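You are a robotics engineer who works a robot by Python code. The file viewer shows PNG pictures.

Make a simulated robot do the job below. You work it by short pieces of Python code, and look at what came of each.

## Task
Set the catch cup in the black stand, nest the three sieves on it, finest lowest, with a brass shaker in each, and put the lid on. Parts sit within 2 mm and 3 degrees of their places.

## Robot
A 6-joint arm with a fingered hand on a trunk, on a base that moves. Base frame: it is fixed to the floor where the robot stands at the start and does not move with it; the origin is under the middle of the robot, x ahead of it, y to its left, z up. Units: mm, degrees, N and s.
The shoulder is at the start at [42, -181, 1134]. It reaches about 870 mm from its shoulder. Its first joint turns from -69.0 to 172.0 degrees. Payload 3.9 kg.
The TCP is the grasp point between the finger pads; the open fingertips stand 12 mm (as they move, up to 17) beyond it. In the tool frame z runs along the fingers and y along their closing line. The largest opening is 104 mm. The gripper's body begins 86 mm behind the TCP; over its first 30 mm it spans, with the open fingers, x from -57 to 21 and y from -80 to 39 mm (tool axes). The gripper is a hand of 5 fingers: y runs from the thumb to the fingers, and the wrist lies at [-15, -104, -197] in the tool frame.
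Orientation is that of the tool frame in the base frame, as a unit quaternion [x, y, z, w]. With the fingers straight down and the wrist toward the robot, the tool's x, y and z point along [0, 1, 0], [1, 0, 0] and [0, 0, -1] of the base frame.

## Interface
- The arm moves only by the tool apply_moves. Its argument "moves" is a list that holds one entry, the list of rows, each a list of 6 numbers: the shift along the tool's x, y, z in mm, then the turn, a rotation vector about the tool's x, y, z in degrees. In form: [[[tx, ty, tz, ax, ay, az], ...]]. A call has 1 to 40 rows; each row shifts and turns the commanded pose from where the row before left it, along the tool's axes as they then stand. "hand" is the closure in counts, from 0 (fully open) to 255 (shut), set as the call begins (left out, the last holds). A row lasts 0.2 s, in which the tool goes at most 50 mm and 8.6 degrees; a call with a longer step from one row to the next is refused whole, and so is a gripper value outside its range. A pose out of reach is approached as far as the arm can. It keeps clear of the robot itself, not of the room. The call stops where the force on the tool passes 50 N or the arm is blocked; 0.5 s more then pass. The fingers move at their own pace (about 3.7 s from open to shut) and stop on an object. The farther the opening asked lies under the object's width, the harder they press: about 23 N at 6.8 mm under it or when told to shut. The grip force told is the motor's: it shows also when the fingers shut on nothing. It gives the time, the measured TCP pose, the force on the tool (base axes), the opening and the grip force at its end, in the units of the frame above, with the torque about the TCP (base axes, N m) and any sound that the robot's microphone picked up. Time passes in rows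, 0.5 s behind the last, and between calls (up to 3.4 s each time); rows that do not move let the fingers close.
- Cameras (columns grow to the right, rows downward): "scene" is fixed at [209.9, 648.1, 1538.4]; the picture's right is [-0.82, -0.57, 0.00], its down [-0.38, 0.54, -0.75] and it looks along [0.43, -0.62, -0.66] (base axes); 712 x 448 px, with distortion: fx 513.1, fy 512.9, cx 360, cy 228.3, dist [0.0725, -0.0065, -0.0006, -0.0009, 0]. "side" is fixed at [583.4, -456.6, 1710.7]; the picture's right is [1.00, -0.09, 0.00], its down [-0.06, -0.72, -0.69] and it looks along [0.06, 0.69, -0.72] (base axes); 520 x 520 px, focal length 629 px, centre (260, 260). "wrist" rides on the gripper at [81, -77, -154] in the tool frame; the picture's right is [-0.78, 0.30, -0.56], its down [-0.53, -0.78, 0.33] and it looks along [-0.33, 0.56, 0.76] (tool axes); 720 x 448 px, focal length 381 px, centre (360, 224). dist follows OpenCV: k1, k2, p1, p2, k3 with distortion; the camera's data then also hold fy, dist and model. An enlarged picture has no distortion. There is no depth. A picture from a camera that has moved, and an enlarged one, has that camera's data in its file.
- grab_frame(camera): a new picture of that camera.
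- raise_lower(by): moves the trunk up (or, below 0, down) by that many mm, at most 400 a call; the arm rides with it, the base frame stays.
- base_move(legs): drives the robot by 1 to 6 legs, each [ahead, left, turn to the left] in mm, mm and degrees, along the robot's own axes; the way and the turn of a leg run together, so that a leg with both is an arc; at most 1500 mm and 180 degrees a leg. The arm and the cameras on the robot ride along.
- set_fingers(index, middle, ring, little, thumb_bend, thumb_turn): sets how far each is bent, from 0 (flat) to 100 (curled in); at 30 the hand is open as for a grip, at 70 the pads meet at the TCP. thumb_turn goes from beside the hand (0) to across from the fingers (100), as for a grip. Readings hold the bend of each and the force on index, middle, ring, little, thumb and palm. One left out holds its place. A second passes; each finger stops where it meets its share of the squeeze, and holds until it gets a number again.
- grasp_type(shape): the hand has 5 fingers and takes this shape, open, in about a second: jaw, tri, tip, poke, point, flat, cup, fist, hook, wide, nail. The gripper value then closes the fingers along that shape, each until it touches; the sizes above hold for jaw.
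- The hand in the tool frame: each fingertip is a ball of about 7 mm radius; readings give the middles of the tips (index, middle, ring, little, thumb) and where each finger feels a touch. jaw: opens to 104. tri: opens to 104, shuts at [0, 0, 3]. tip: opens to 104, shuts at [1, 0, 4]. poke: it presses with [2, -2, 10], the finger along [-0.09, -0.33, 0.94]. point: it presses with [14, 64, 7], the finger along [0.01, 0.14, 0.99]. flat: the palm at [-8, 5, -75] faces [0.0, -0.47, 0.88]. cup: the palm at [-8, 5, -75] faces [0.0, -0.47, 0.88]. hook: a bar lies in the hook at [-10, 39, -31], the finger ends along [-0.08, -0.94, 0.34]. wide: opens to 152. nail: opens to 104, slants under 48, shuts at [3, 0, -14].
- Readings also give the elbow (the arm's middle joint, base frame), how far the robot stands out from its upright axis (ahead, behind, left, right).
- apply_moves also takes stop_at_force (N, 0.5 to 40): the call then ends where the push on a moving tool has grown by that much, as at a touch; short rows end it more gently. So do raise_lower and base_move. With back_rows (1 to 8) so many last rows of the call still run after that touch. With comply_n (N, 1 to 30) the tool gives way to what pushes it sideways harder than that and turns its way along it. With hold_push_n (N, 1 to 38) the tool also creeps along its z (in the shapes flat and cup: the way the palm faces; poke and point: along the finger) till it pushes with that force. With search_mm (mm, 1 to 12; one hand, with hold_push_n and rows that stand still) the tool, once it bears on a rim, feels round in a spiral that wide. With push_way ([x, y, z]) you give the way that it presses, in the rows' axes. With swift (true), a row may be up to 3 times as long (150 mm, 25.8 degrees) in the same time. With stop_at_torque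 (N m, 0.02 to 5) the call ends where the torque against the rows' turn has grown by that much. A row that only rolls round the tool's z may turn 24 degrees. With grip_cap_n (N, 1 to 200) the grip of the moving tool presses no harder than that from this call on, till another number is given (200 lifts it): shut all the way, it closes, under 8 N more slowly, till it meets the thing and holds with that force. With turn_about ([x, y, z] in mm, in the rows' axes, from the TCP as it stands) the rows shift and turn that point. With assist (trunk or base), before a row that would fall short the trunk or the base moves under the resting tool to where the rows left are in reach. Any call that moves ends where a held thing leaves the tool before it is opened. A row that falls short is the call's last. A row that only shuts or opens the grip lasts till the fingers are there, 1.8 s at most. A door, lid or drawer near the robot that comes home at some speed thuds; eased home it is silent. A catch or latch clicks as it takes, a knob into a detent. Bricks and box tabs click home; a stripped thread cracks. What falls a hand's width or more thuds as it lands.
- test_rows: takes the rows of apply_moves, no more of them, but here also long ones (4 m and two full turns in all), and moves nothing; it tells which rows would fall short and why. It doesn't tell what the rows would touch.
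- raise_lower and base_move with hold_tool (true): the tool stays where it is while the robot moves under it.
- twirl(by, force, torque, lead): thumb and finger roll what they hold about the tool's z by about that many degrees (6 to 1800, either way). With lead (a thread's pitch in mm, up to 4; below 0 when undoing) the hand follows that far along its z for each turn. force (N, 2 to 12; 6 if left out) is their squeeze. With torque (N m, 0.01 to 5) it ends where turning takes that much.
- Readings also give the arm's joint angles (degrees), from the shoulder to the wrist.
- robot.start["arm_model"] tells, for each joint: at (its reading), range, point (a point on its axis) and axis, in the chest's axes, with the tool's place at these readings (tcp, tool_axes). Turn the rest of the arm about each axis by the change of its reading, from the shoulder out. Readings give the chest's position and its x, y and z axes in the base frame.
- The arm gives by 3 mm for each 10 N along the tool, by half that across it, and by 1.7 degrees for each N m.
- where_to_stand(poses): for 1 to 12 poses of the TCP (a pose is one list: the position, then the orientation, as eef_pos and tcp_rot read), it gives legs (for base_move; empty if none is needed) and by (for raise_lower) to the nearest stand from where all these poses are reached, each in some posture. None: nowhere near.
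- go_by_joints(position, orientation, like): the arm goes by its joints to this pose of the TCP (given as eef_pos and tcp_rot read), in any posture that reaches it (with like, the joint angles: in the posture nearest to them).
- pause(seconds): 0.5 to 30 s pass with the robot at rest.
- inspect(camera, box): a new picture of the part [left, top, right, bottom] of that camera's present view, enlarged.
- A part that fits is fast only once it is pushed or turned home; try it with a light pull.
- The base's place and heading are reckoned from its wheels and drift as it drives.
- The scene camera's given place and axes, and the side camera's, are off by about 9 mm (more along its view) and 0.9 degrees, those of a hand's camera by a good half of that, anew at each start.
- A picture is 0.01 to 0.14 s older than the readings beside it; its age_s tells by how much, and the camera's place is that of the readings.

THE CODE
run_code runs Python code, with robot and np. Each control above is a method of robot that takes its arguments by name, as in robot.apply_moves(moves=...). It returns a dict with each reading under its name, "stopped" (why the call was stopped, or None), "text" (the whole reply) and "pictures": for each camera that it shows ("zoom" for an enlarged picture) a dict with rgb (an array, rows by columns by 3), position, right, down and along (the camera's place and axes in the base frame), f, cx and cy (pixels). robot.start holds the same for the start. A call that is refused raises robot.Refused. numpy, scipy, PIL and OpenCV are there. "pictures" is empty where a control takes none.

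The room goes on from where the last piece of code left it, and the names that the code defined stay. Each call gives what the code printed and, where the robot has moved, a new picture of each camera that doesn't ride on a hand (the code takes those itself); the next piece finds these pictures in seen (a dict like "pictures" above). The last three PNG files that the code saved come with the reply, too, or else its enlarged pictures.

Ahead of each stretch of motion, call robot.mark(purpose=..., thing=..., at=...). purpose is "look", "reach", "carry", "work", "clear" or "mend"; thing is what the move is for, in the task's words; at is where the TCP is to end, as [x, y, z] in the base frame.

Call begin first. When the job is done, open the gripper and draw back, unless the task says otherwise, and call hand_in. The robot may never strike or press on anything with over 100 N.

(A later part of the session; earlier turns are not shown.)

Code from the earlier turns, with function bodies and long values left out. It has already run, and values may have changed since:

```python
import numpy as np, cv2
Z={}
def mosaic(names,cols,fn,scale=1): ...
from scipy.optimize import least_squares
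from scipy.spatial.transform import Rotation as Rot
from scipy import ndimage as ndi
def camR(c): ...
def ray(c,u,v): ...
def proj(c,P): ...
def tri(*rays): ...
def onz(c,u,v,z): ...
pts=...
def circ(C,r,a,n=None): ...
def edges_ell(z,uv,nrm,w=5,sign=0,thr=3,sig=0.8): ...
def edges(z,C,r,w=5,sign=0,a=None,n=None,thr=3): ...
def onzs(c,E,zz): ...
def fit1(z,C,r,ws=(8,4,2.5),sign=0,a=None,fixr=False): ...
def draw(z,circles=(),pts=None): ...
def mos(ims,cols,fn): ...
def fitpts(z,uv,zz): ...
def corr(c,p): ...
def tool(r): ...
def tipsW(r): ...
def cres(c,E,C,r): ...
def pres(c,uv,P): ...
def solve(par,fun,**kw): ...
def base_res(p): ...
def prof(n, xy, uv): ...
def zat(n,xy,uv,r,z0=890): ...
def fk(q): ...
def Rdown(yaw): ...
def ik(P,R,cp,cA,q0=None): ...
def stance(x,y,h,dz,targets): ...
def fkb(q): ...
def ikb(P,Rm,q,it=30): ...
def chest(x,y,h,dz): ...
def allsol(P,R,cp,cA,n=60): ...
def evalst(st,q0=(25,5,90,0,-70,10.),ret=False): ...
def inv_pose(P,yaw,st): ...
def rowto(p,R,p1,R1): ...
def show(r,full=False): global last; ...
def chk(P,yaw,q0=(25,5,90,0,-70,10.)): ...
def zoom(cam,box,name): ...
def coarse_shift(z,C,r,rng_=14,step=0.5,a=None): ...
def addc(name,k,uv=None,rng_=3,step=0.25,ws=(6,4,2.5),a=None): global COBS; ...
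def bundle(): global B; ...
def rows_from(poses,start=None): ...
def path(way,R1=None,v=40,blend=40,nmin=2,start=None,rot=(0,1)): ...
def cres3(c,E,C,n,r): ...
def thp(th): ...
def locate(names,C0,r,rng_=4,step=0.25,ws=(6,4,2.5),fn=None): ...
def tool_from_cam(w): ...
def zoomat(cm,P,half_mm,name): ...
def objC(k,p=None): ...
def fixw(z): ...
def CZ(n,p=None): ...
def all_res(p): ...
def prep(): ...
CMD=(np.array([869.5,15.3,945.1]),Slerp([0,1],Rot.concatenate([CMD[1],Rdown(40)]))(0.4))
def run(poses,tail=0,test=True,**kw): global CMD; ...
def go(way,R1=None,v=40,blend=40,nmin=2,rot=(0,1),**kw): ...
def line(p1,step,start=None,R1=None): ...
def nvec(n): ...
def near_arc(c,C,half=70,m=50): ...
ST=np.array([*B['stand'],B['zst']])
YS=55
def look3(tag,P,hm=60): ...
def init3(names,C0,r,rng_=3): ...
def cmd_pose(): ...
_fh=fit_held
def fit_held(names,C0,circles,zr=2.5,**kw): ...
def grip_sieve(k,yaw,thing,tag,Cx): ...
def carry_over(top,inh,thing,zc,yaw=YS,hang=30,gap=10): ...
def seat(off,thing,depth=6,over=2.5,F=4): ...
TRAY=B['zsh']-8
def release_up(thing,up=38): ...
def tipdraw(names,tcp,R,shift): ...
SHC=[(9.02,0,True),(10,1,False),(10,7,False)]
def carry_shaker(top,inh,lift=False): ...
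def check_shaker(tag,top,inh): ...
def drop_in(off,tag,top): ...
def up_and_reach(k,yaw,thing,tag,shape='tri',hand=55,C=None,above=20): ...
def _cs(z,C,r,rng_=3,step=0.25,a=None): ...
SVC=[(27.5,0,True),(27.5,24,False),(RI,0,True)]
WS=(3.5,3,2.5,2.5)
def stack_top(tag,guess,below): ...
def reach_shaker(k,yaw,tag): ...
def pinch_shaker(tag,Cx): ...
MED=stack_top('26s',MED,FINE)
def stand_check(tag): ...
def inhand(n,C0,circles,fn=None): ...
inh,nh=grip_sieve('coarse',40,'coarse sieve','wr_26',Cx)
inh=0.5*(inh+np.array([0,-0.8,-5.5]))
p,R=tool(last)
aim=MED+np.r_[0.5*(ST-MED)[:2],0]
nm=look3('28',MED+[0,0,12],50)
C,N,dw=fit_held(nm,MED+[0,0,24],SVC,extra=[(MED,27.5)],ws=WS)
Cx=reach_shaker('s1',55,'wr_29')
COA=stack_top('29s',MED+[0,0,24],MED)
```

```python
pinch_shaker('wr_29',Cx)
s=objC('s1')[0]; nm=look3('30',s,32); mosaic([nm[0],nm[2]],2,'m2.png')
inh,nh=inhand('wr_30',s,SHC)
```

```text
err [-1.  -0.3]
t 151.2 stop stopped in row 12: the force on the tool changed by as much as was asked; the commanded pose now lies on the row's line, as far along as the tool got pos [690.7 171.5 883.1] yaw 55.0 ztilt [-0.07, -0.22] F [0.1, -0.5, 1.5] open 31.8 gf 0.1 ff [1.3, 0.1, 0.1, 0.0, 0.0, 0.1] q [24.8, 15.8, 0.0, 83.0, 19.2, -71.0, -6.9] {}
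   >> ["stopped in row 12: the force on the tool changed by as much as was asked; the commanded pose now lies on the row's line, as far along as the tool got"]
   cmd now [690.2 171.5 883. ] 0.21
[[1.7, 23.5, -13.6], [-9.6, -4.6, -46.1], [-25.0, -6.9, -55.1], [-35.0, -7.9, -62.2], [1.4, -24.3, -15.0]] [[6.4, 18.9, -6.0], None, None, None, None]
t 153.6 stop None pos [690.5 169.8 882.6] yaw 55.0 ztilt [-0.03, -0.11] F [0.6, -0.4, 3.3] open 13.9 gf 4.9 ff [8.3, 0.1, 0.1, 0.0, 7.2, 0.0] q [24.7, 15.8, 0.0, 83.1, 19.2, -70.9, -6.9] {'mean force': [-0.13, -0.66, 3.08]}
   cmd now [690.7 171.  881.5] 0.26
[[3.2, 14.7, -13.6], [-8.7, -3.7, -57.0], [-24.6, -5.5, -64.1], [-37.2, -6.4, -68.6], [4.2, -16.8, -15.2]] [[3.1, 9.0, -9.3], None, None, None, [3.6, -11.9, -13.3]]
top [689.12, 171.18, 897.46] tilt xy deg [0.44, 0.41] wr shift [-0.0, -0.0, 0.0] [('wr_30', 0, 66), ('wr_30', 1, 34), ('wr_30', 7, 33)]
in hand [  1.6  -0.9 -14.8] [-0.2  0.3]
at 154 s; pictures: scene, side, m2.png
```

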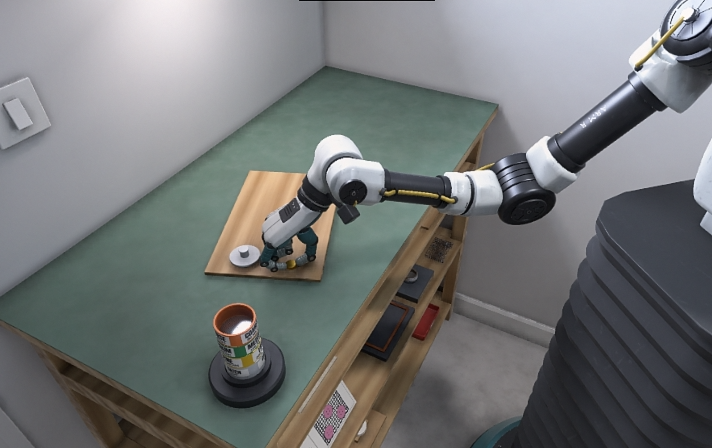

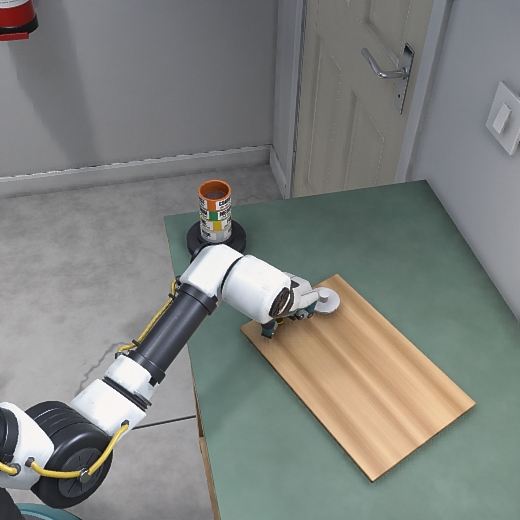

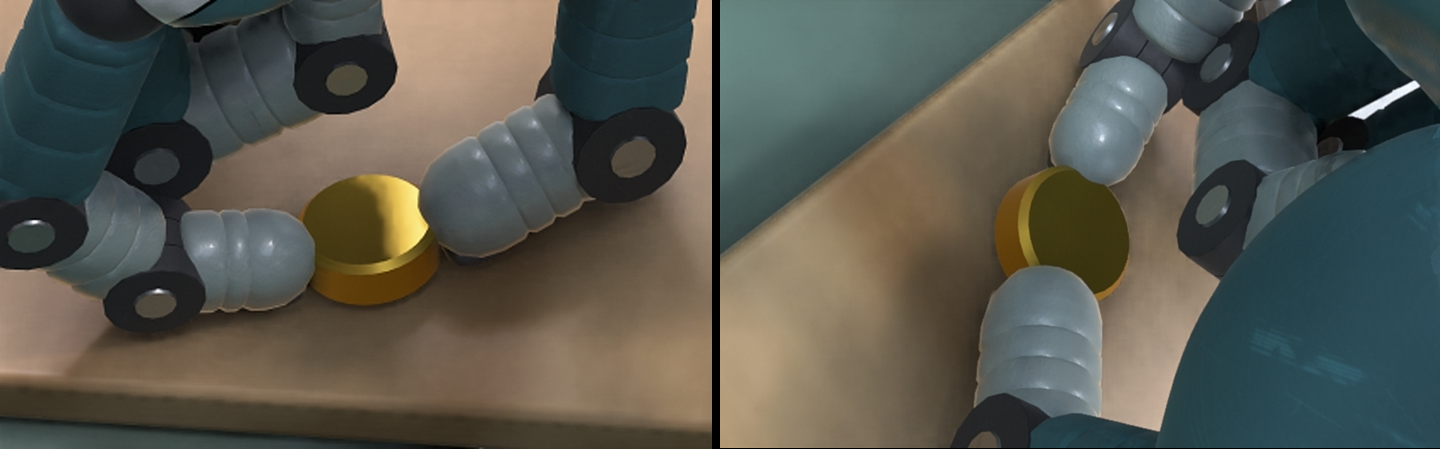

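```python
carry_shaker(COA,inh,lift=True)
assert last['stopped'] is None and 12<last['opening']<19
off=check_shaker('31',COA,inh)
assert np.hypot(*off[:2])<4.5 and 13<off[2]<19
drop_in(off-[0,0,1.3]+Rdown(YS).apply([0,0.7,0]),'32',COA)
```

```text
t 158.3 stop None pos [ 600.   374.3 1009. ] yaw 55.0 ztilt [-0.07, -0.22] F [-0.9, 0.6, -0.3] open 13.9 gf 5.7 ff [5.3, 0.0, 0.0, 0.1, 5.2, 0.0] q [48.6, -10.8, 0.0, 67.0, -8.0, -78.6, -0.2] {}
[[3.1, 14.7, -12.9], [-8.7, -3.7, -57.0], [-24.6, -5.5, -64.1], [-37.2, -6.4, -68.6], [2.3, -15.5, -14.7]]
sc_31 [599.64, 375.41, 1023.81] 9.04 71 0.11
off [-0.7  1.2 15. ]
t 159.6 stop None pos [601.1 372.9 999.9] yaw 54.8 ztilt [-0.14, -0.44] F [0.1, 0.5, -0.2] open 13.9 gf 5.0 ff [5.3, 0.0, 0.0, 0.0, 5.3, 0.0] q [47.8, -10.6, 0.0, 66.9, -7.9, -77.8, -0.3] {}
   cmd now [ 601.1  372.7 1002. ] 0.33
[[1.9, 9.1, -11.5], None, None, None, [1.6, -11.0, -12.4]]
t 161.2 stop None pos [ 601.1  373.3 1000.4] yaw 54.9 ztilt [-0.21, -0.29] F [0.2, -0.6, 0.1] open 24.6 gf 0.0 ff [0.2, 0.0, 0.1, 0.0, 0.0, 0.1] q [47.9, -10.6, 0.0, 66.8, -7.9, -77.7, -0.3] {'mean force': [-0.16, -0.03, -0.19]}
[[2.1, 20.1, -13.6], [-9.1, -4.0, -48.7], [-25.4, -6.7, -57.0], [-36.2, -6.7, -64.3], [2.2, -21.0, -14.8]]
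at 161 s; pictures: scene, side, m2.png
```

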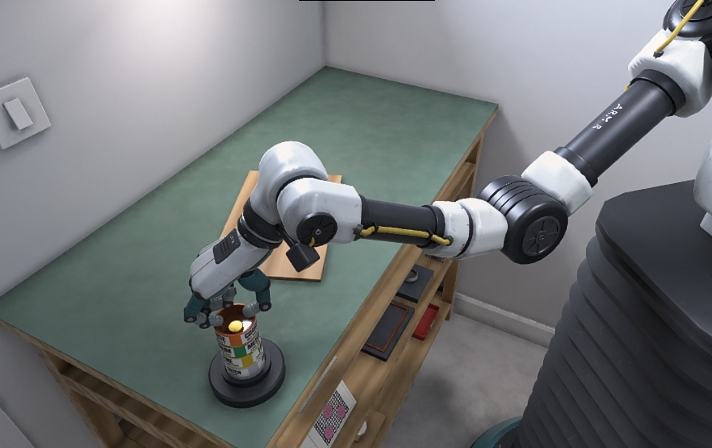

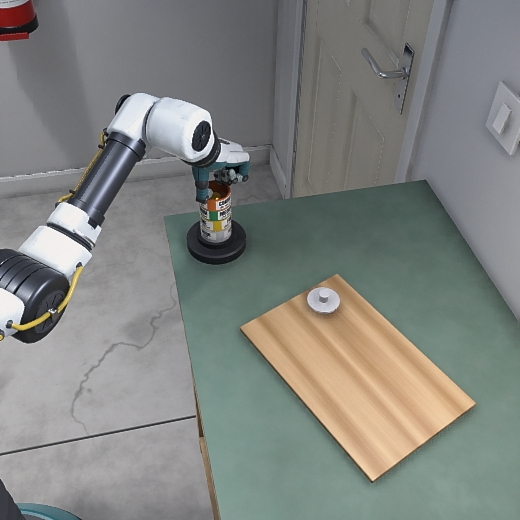

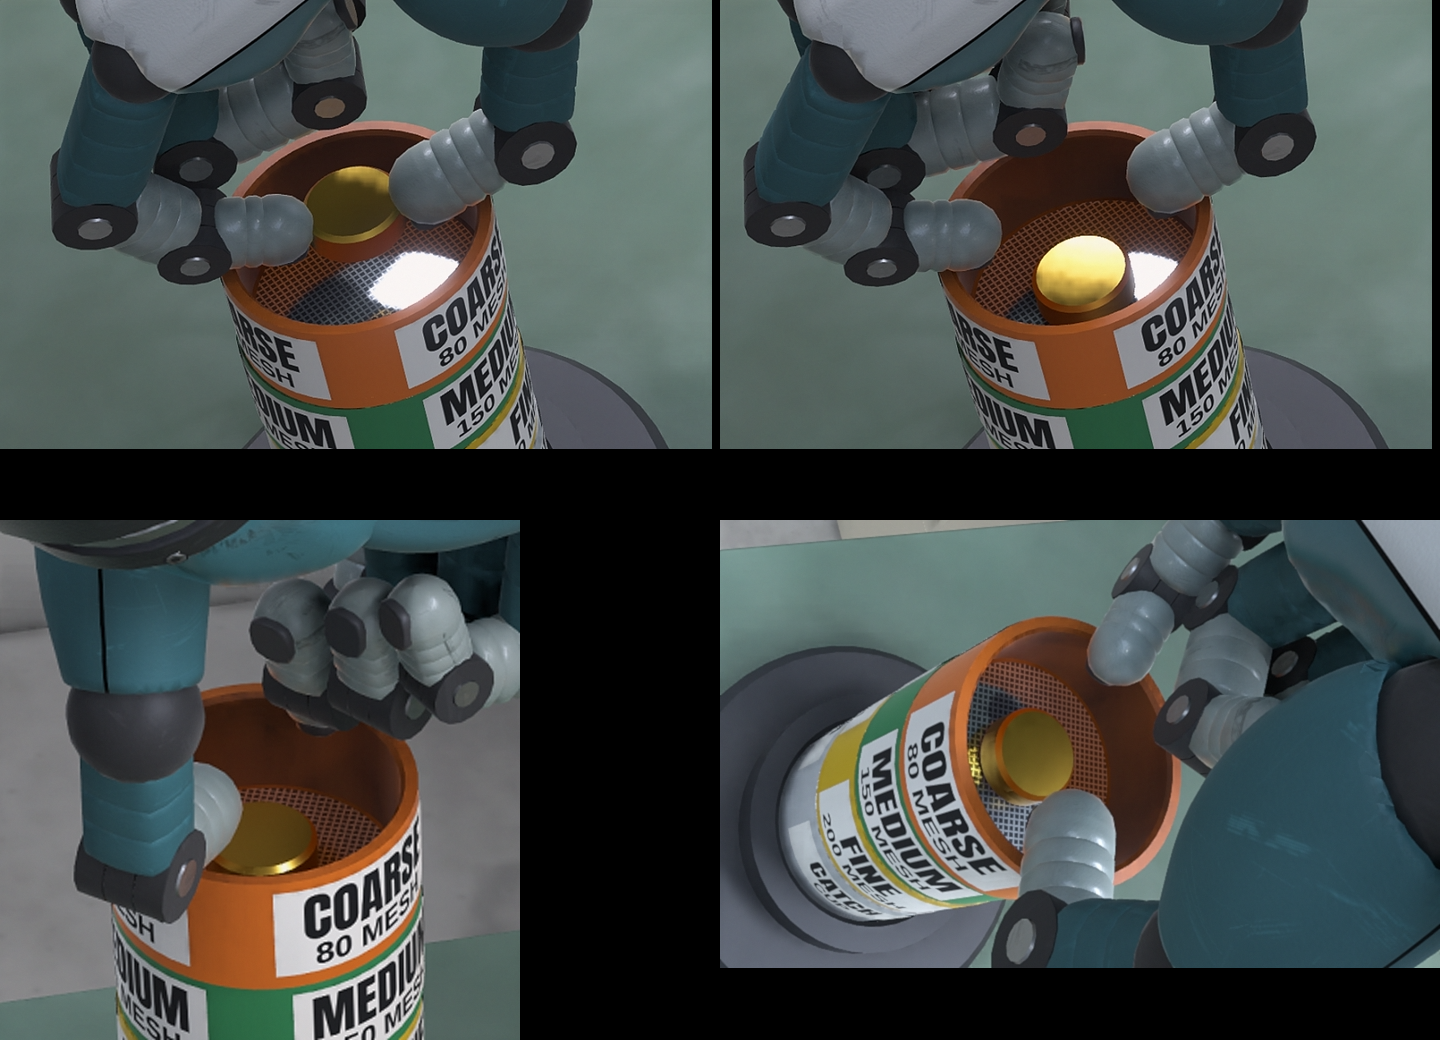

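```python
lid,e=tri(ray(CZ('sd_lid'),*pts['lid'][0]),ray(CZ('sc_x2'),665/2,238/2)); print(lid,e,TRAY)
for n in ['sc_lid','sd_lid']:
    c=CZ(n); a=near_arc(c,lid,75,50)
    print(n,'far top',fit1(c,[lid[0],lid[1],TRAY+9.8],27.2,ws=(5,3,2),a=a+np.pi)[:2],'near bottom',fit1(c,[lid[0],lid[1],TRAY+6],27.5,ws=(5,3,2),a=a)[:2])
YL=45
tg=np.array([lid[0],lid[1],TRAY+26+6])-Rdown(YL).apply([2.7,-0.6,0])
robot.mark(purpose='clear',thing='brass shaker',at=(CMD[0]+[0,0,25]).tolist())
p=CMD[0]; run([(p+[0,0,d],CMD[1]) for d in (5,13,21,26)])
robot.mark(purpose='reach',thing='lid',at=[tg[0],tg[1],TRAY+4])
p=CMD[0]; d=(tg-p)[:2]; d/=np.linalg.norm(d)
poses=path([p+[0,0,22],[p[0]+115*d[0],p[1]+115*d[1],p[2]+22],[tg[0],tg[1],990],tg+[0,0,12]],Rdown(YL),v=32,blend=45,start=CMD); poses+=line(tg,5,start=poses[-1])
r=run(poses,hand=178); print(r['fingertips'])
COA=stack_top('33s',COA,MED)
nm=look3('33',lid-[0,0,5],45)
mos([draw(CZ(n),[(lid,8.8),([lid[0],lid[1],TRAY+6],27.5)]) for n in (nm[0],nm[2])],2,'m2.png')
```

```text
[769.9 204.2 915.8] [0.2, 0.2] 889.8476447405003
sc_lid far top (array([769.9, 204.5, 899.6]), np.float64(27.232768724553242)) near bottom (array([770. , 204.4, 895.8]), np.float64(27.50152155112224))
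sd_lid far top (array([769.9, 204.1, 899.6]), np.float64(27.320742440907143)) near bottom (array([769.9, 204.2, 895.8]), np.float64(27.4402600440845))
t 162.4 stop None pos [ 600.   373.2 1028.7] yaw 54.8 ztilt [-0.21, -0.29] F [0.1, 0.3, -0.8] open 24.6 gf 0.1 ff [0.0, 0.0, 0.0, 0.0, 0.1, 0.0] q [49.9, -10.8, 0.0, 68.2, -7.9, -81.2, -0.3] {}
t 166.9 stop None pos [774.2 204.4 921.9] yaw 45.4 ztilt [-0.11, 0.04] F [-1.0, 0.3, -0.4] open 31.7 gf 0.0 ff [0.1, 0.1, 0.1, 0.0, 0.0, 0.0] q [42.9, 15.4, 0.0, 59.8, 13.6, -65.9, -3.3] {}
[[2.5, 22.6, -13.9], [-9.1, -4.0, -48.7], [-24.8, -7.0, -56.0], [-35.9, -7.6, -61.5], [1.9, -24.5, -15.7]]
top [600.37, 374.21, 1008.83] tilt xy deg [-0.02, -0.03] wr shift [0.0, 0.0, 0.0] [('sc_33s', 0, 90), ('sc_33s', 24, 47), ('sc_33s', 0, 83), ('sd_33s', 0, 89), ('sd_33s', 24, 50), ('sd_33s', 0, 81)]
top-stand [0.58, 0.48, 96.99]
at 167 s; pictures: scene, side, m1.png, m2.png
```

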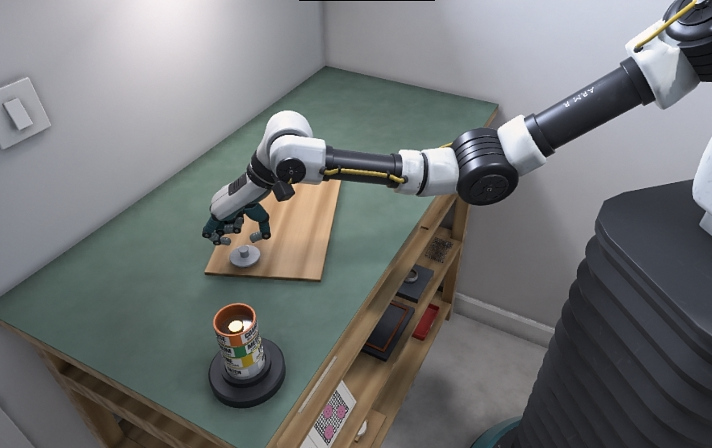

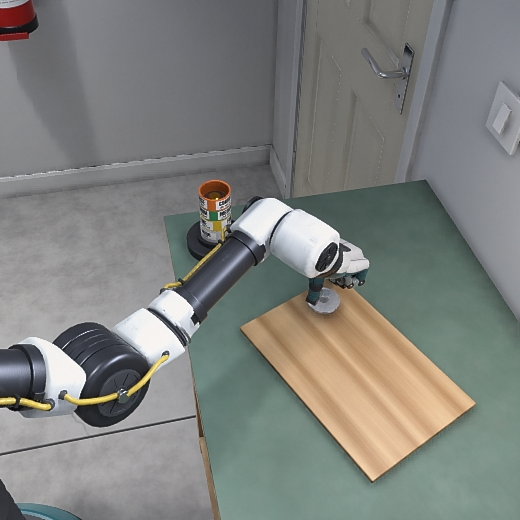

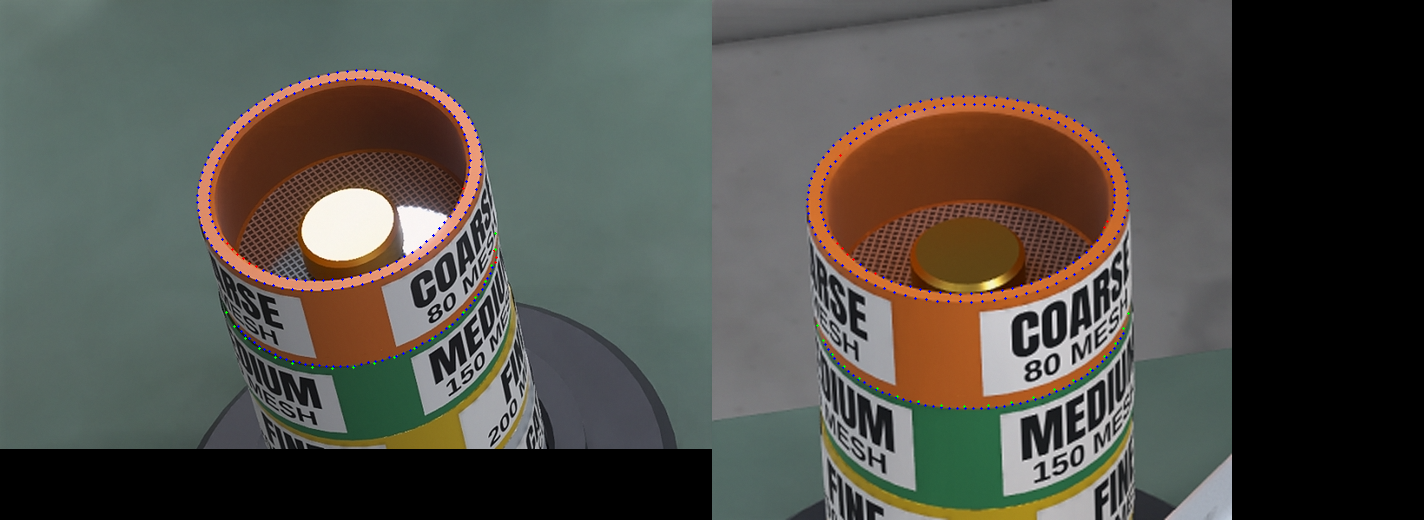

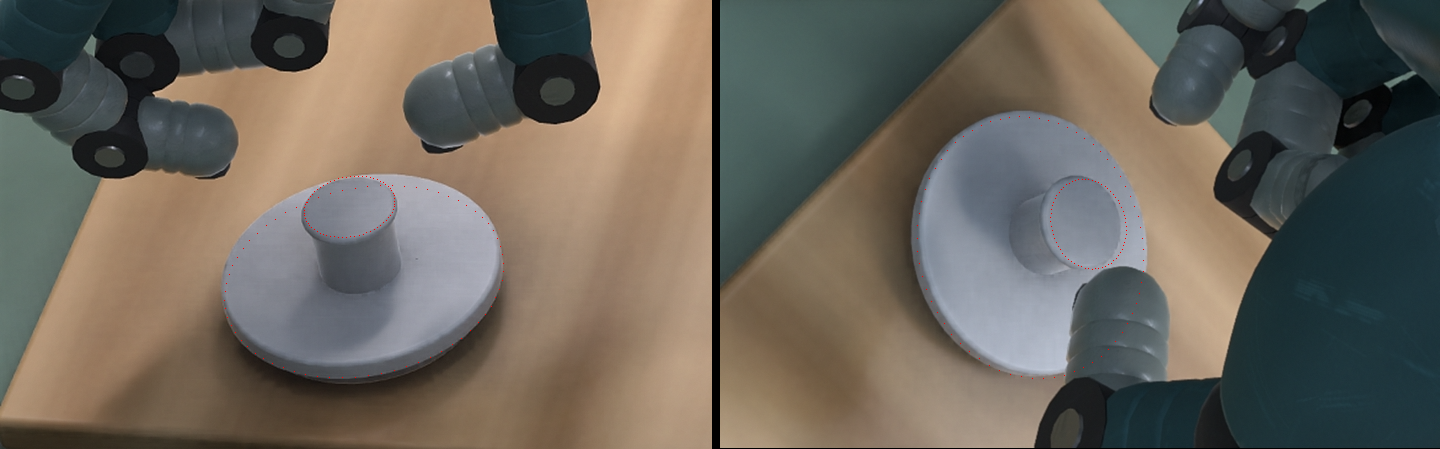

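```python
def fit_lid(names,C0,fn='m1.png',rng_=3,n0=(0,0),fixz=False,extra=()):
    # C = centre of the disc's underside
    cams=[CZ(n) for n in names]; C0=np.array(C0,float); n=np.array(n0,float)
    def arcs(c,C): 
        a=near_arc(c,C,78,60); return [(27.5,0,a),(27.27,3.75,a+np.pi),(9.3,19.5,near_arc(c,C,85,30)+np.pi)]
    Cs=[]
    for c in cams:
        im=c['rgb'].astype(float); H,W=im.shape[:2]
        gx=np.stack([ndi.gaussian_filter(im[...,k],1.3,order=(0,1)) for k in range(3)],-1); gy=np.stack([ndi.gaussian_filter(im[...,k],1.3,order=(1,0)) for k in range(3)],-1)
        PP=lambda e:np.concatenate([circ(C0+h*nvec(n),r,a+e,n) for r,h,a in arcs(c,C0)])
        P=PP(0); t=proj(c,PP(0.01))-proj(c,P); t/=np.linalg.norm(t,axis=1)[:,None]; nr=np.stack([t[:,1],-t[:,0]],1); best=(-1,None)
        for dx in np.arange(-rng_,rng_+.01,.25):
            for dy in np.arange(-rng_,rng_+.01,.25):
                q=proj(c,P+[dx,dy,0]).astype(int); ok=(q[:,0]>=0)&(q[:,0]<W)&(q[:,1]>=0)&(q[:,1]<H); q=q[ok]
                g=np.linalg.norm(gx[q[:,1],q[:,0]]*nr[ok,:1]+gy[q[:,1],q[:,0]]*nr[ok,1:],axis=1); s_=np.sqrt(np.minimum(g,20)).sum()
                if s_>best[0]: best=(s_,C0+[dx,dy,0])
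        Cs.append(best[1])
    for it,w in enumerate((5,4,3,2.5)):
        obs=[(i,r,h,edges(c,Cs[i]+h*nvec(n),r,w,0,a,n=n,thr=2)) for i,c in enumerate(cams) for r,h,a in arcs(c,Cs[i])]
        def cen(x,i): return x[:3]+(x[5:8] if names[i][:2]=='wr' and i>0 else 0)
        def f(x): return np.concatenate([cres3(cams[i],E,cen(x,i)+h*nvec(x[3:5]),x[3:5],r) for i,r,h,E in obs]+[x[5:8]*0.03]+([np.repeat((x[2]-C0[2])*0.3,100)] if fixz else []))
        s=least_squares(f,np.r_[Cs[0],n,Cs[-1]-Cs[0] if names[-1][:2]=='wr' else np.zeros(3)],loss='cauchy',f_scale=0.4 if it==0 else 0.15,x_scale=[1,1,1,.02,.02,1,1,1]); n=s.x[3:5]; Cs=[cen(s.x,i) for i in range(len(cams))]
    ims=[c['rgb'].copy() for c in cams]; info=[]
    for i,r,h,E in obs:
        e=cres3(cams[i],E,Cs[i]+h*nvec(n),n,r); info.append(int((abs(e)<0.2).sum()))
        for p_,ok in zip(E,abs(e)<0.2): cv2.circle(ims[i],(int(p_[0]),int(p_[1])),1,(0,0,255) if ok else (255,0,0),-1)
    for i,c in enumerate(cams):
        for Ce,re_ in extra:
            for p_ in proj(c,circ(np.array(Ce)+Cs[i]-s.x[:3],re_,near_arc(c,Ce,80,20))): cv2.circle(ims[i],(int(p_[0]),int(p_[1])),1,(0,255,0),-1)
    if fn: mos(ims,min(2,len(ims)),fn)
    N=nvec(n); print('lid',np.round(s.x[:3],2).tolist(),'tilt',np.round(np.degrees(N[:2]),2).tolist(),'wr',np.round(s.x[5:],2).tolist(),info); return s.x[:3],N,s.x[5:]
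L0=np.array([769.95,204.3,TRAY+6])
fit_lid(['sc_lid','sd_lid'],L0,fn=None)
Lw,N,_=fit_lid(['wr_33'],L0,fixz=True); z=Z['wr_33']; print(z['tcp'],CMD[0],'lid in tool',z['R'].inv().apply(Lw-z['tcp']))
```

```text
lid [770.03, 204.33, 895.68] tilt [0.05, -0.03] wr [0.0, 0.0, 0.0] [60, 60, 10, 57, 60, 0]
lid [768.75, 204.92, 895.76] tilt [0.46, 0.24] wr [0.0, 0.0, 0.0] [57, 45, 21]
[772.9 203.8 921.9] [772.2 202.7 921.8] lid in tool [ 3.6 -2.  26.1]
at 167 s; pictures: m1.png
```

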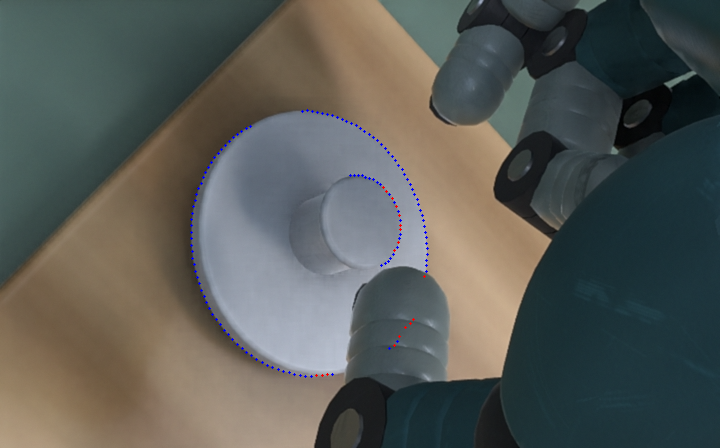

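```python
tg=CMD[0]+Rdown(YL).apply([1.0,-1.3,0]); tg[2]=893.0
robot.mark(purpose='reach',thing='lid',at=tg.tolist())
poses=line(tg+[0,0,4],5); poses+=line(tg,1.4,start=poses[-1])
r=run(poses,stop_at_force=2); print(r.get('touch'))
zoomat('wr',L0+[0,0,8],42,'wr_34'); Lw,N,_=fit_lid(['wr_34'],L0,fixz=True,fn='m2.png'); z=Z['wr_34']; it=z['R'].inv().apply(Lw-z['tcp']); print('lid in tool',it)
assert abs(it[0]-2.6)<1.5 and abs(r['eef_pos'][2]-893)<3
r=run([],tail=5,hand=255,grip_cap_n=7); print(r['fingertips'],r.get('touch'))
nm=look3('35',L0+[0,0,8],42); C,N,dw=fit_lid(nm,L0); z=Z['wr_35']; inh=z['R'].inv().apply(C+dw-z['tcp']); print(inh)
```

```text
t 168.8 stop None pos [772.1 203.1 894. ] yaw 45.4 ztilt [-0.26, -0.02] F [0.1, -0.8, 1.0] open 31.7 gf 0.0 ff [0.0, 0.1, 0.0, 0.0, 0.0, 0.1] q [42.2, 14.9, 0.0, 55.7, 13.6, -61.3, -4.1] {}
   cmd now [772.1 203.  893.2] 0.13
None
lid [769.62, 204.48, 895.81] tilt [0.36, 0.18] wr [0.0, 0.0, 0.0] [48, 42, 20]
lid in tool [ 2.9 -0.9 -1.9]
t 171.6 stop None pos [772.2 202.3 895.2] yaw 45.3 ztilt [-0.17, 0.19] F [-0.2, -0.7, 1.4] open 8.7 gf 6.6 ff [8.8, 0.1, 0.1, 0.0, 8.9, 0.1] q [42.2, 14.9, 0.0, 55.8, 13.6, -61.3, -4.0] {'mean force': [-0.09, -0.1, 0.61]}
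[[5.6, 7.9, -13.2], [-8.5, -2.4, -58.0], [-24.8, -6.5, -63.6], [-36.8, -7.0, -69.8], [3.1, -17.9, -14.4]] [[4.2, 4.0, -10.5], None, None, None, [3.1, -11.8, -14.6]]
lid [766.75, 202.45, 895.95] tilt [0.84, 0.94] wr [-0.38, -0.34, 0.35] [59, 24, 27, 42, 12, 12, 48, 48, 27]
[ 3.8 -4.3 -1.2]
at 172 s; pictures: scene, side, m2.png, m1.png
```

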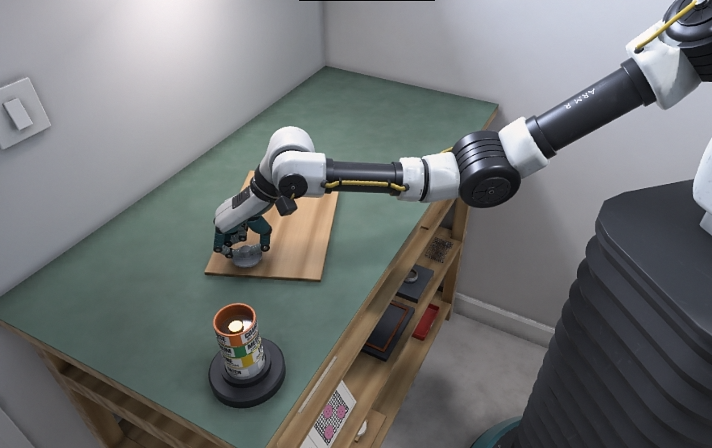

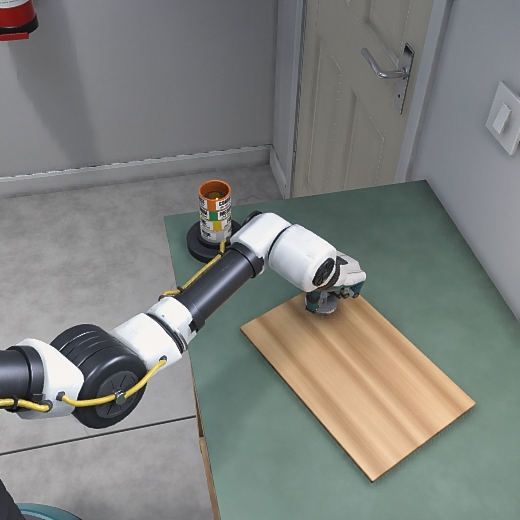

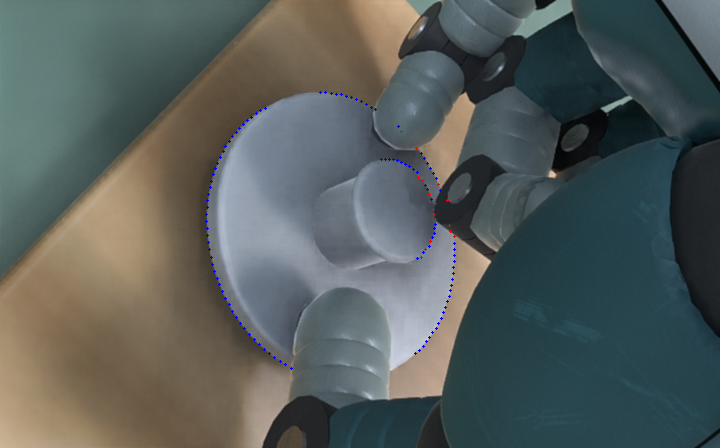

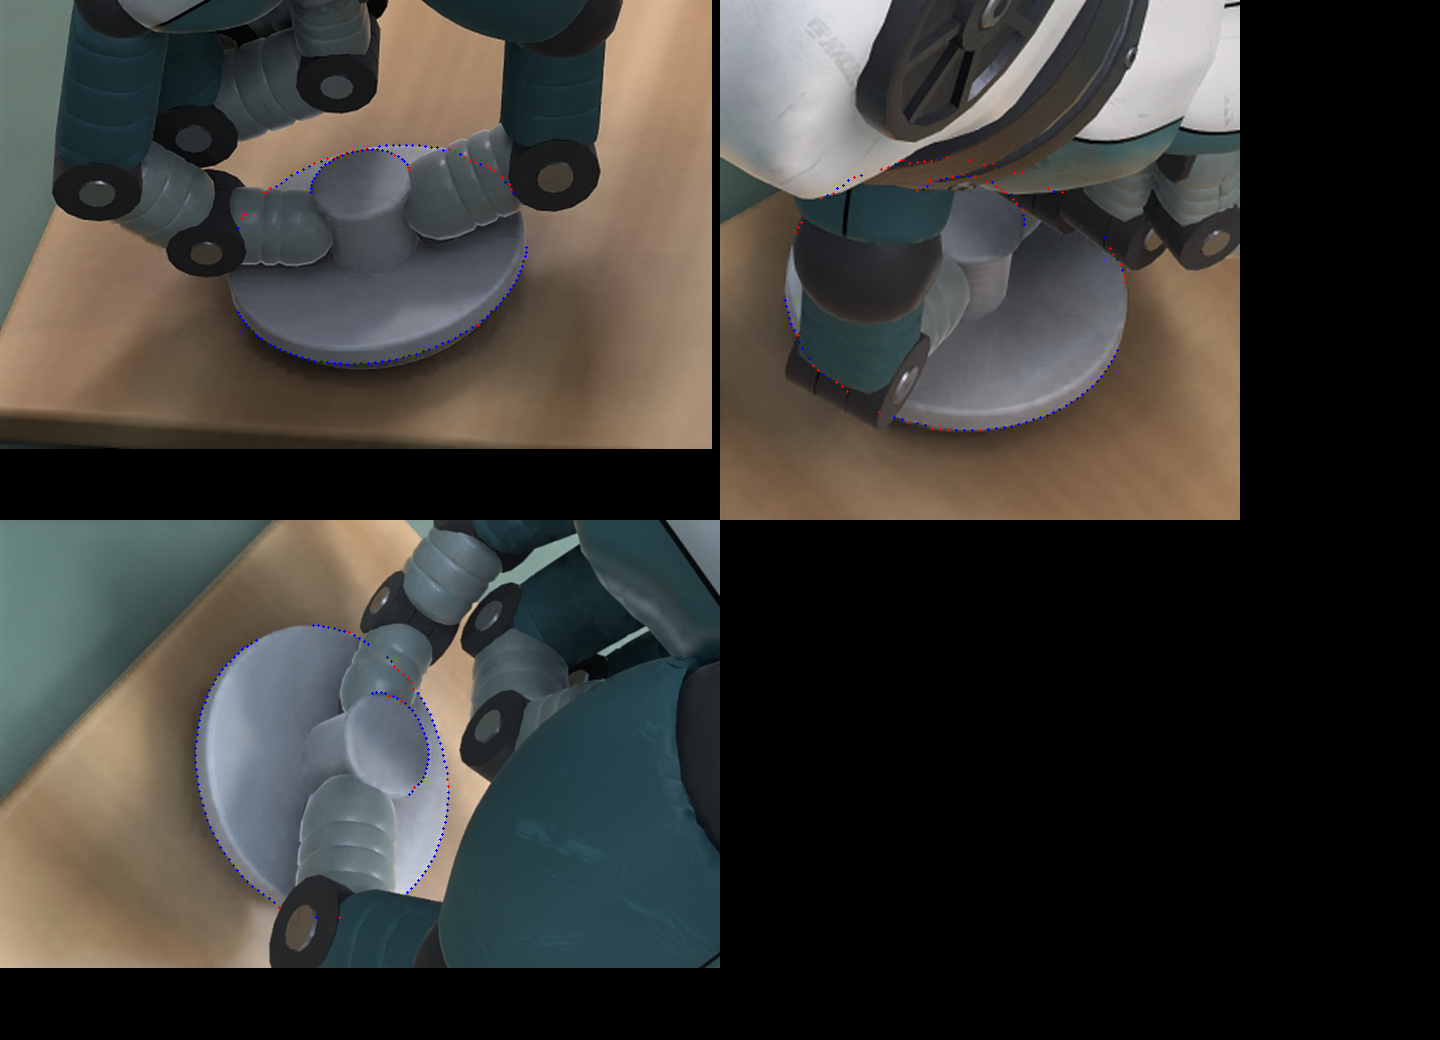

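```python
tg=COA+[0,0,6+11]-Rdown(YS).apply(inh); p=CMD[0]; d=(tg-p)[:2]; d/=np.linalg.norm(d); zc=tg[2]+38
robot.mark(purpose='carry',thing='lid',at=(tg-[0,0,17]).tolist())
poses=[(p+[0,0,k],CMD[1]) for k in (4,10,18,26)]
poses+=path([[p[0],p[1],975],[tg[0]-115*d[0],tg[1]-115*d[1],zc],[tg[0],tg[1],zc],tg+[0,0,8]],Rdown(YS),v=28,blend=45,start=poses[-1]); poses+=line(tg,4,start=poses[-1])
r=run(poses); print(r['fingertips'],r.get('touch'))
nm=look3('36',COA+[0,0,14],48); p,R=tool(last)
C,N,dw=fit_lid(nm,p+R.apply(inh),extra=[(COA,27.5)]); print('bottom-target',C-6*N-COA)
```

```text
t 176.5 stop None pos [ 605.5  375.6 1025.5] yaw 55.3 ztilt [-0.32, -0.26] F [0.1, 0.6, 0.0] open 8.7 gf 6.4 ff [7.7, 0.0, 0.0, 0.0, 7.7, 0.0] q [50.3, -10.3, 0.0, 66.9, -7.2, -80.2, -0.4] {}
[[5.6, 7.9, -13.2], [-8.0, -2.4, -59.5], [-26.1, -4.6, -65.8], [-36.7, -4.3, -71.1], [2.0, -18.0, -14.2]] [[3.6, 2.6, -12.2], None, None, None, [3.2, -13.1, -14.6]]
lid [599.67, 373.82, 1025.54] tilt [2.03, 1.49] wr [-0.48, -0.0, 0.46] [44, 38, 28, 37, 15, 13, 46, 48, 19]
bottom-target [-0.9 -0.5 10.7]
at 177 s; pictures: scene, side, m1.png
```

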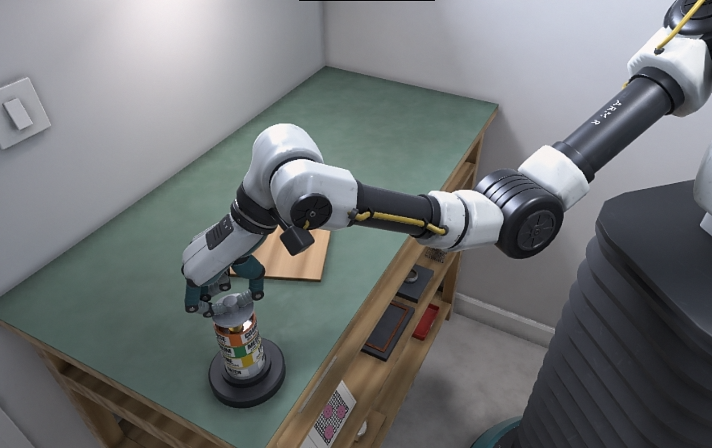

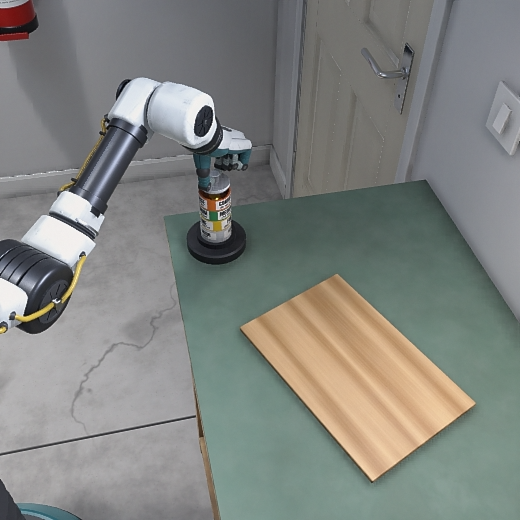

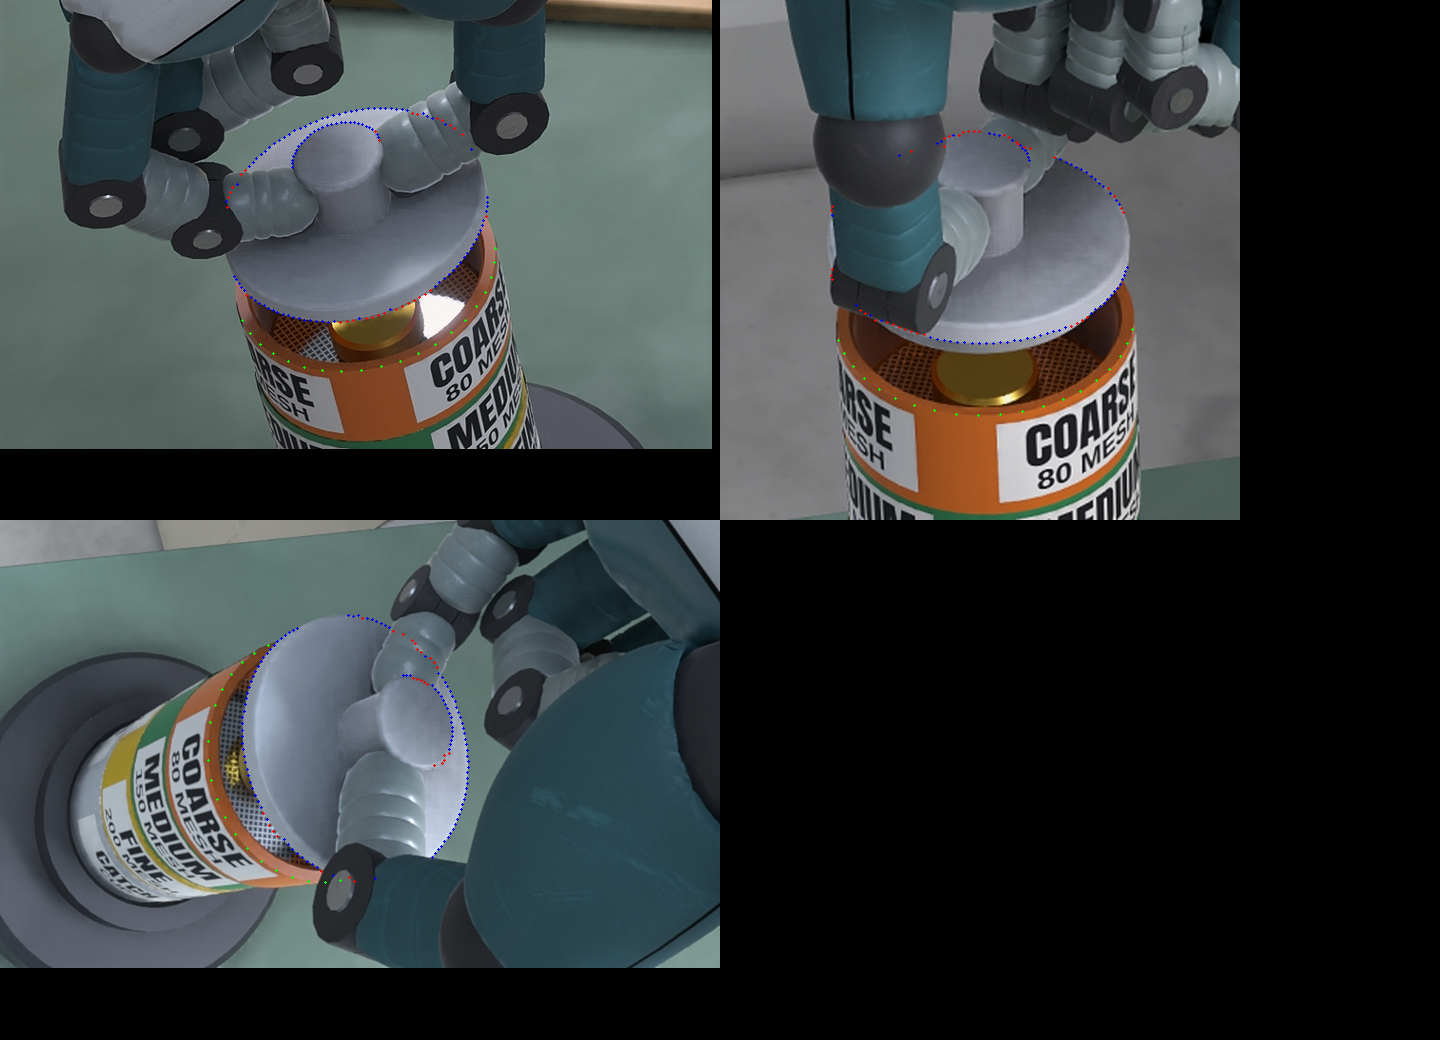

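```python
ax=np.cross(N,[0,0,1.]); Rc=Rot.from_rotvec(ax*0.9)
aim=COA+np.r_[0.5*(ST-COA)[:2],0]
Cn=aim+[0,0,6+5]
p1=Cn+Rc.apply(CMD[0]-C)
run(line(p1,1.6,R1=Rc*CMD[1]))
nm=look3('37',COA+[0,0,12],48)
C,N,dw=fit_lid(nm,Cn,extra=[(COA,27.5)],fn='m2.png'); off=C-6*N-aim; print('bottom-target',off)
assert np.hypot(*off[:2])<2.2 and np.degrees(np.hypot(*N[:2]))<1.3
seat(off,'lid',over=3.5,F=5)
nm=look3('38',COA+[0,0,5],48)
C,N,dw=fit_lid(nm,COA,extra=[(COA-[0,0,24],27.5)]); print('lid-target',C-COA,C-ST)
```

```text
t 177.6 stop None pos [ 605.6  374.5 1017.3] yaw 55.2 ztilt [1.54, 1.08] F [-0.6, 0.1, -0.5] open 8.7 gf 7.1 ff [7.9, 0.0, 0.0, 0.1, 7.8, 0.1] q [48.2, -10.6, 0.0, 68.7, -8.0, -77.9, -1.0] {}
lid [600.85, 373.31, 1019.14] tilt [-0.0, -0.02] wr [-0.56, -0.4, -0.28] [49, 40, 27, 37, 16, 17, 45, 49, 23]
bottom-target [ 0.8 -0.7  4.3]
t 180.2 stop None pos [ 604.4  375.1 1008.2] yaw 55.1 ztilt [1.72, 1.26] F [1.2, 1.3, 1.6] open 8.8 gf 7.0 ff [9.6, 0.1, 0.0, 0.0, 9.2, 0.0] q [47.4, -10.7, 0.0, 68.1, -8.3, -76.3, -0.8] {}
   cmd now [ 605.5  375.5 1004.5] 0.31
lid [599.33, 374.02, 1008.65] tilt [-0.13, 0.02] wr [-1.95, -0.82, 1.92] [57, 39, 29, 41, 13, 14, 35, 38, 23]
lid-target [-1.  -0.2 -0.2] [-0.5  0.3 96.8]
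at 180 s; pictures: scene, side, m2.png, m1.png
```

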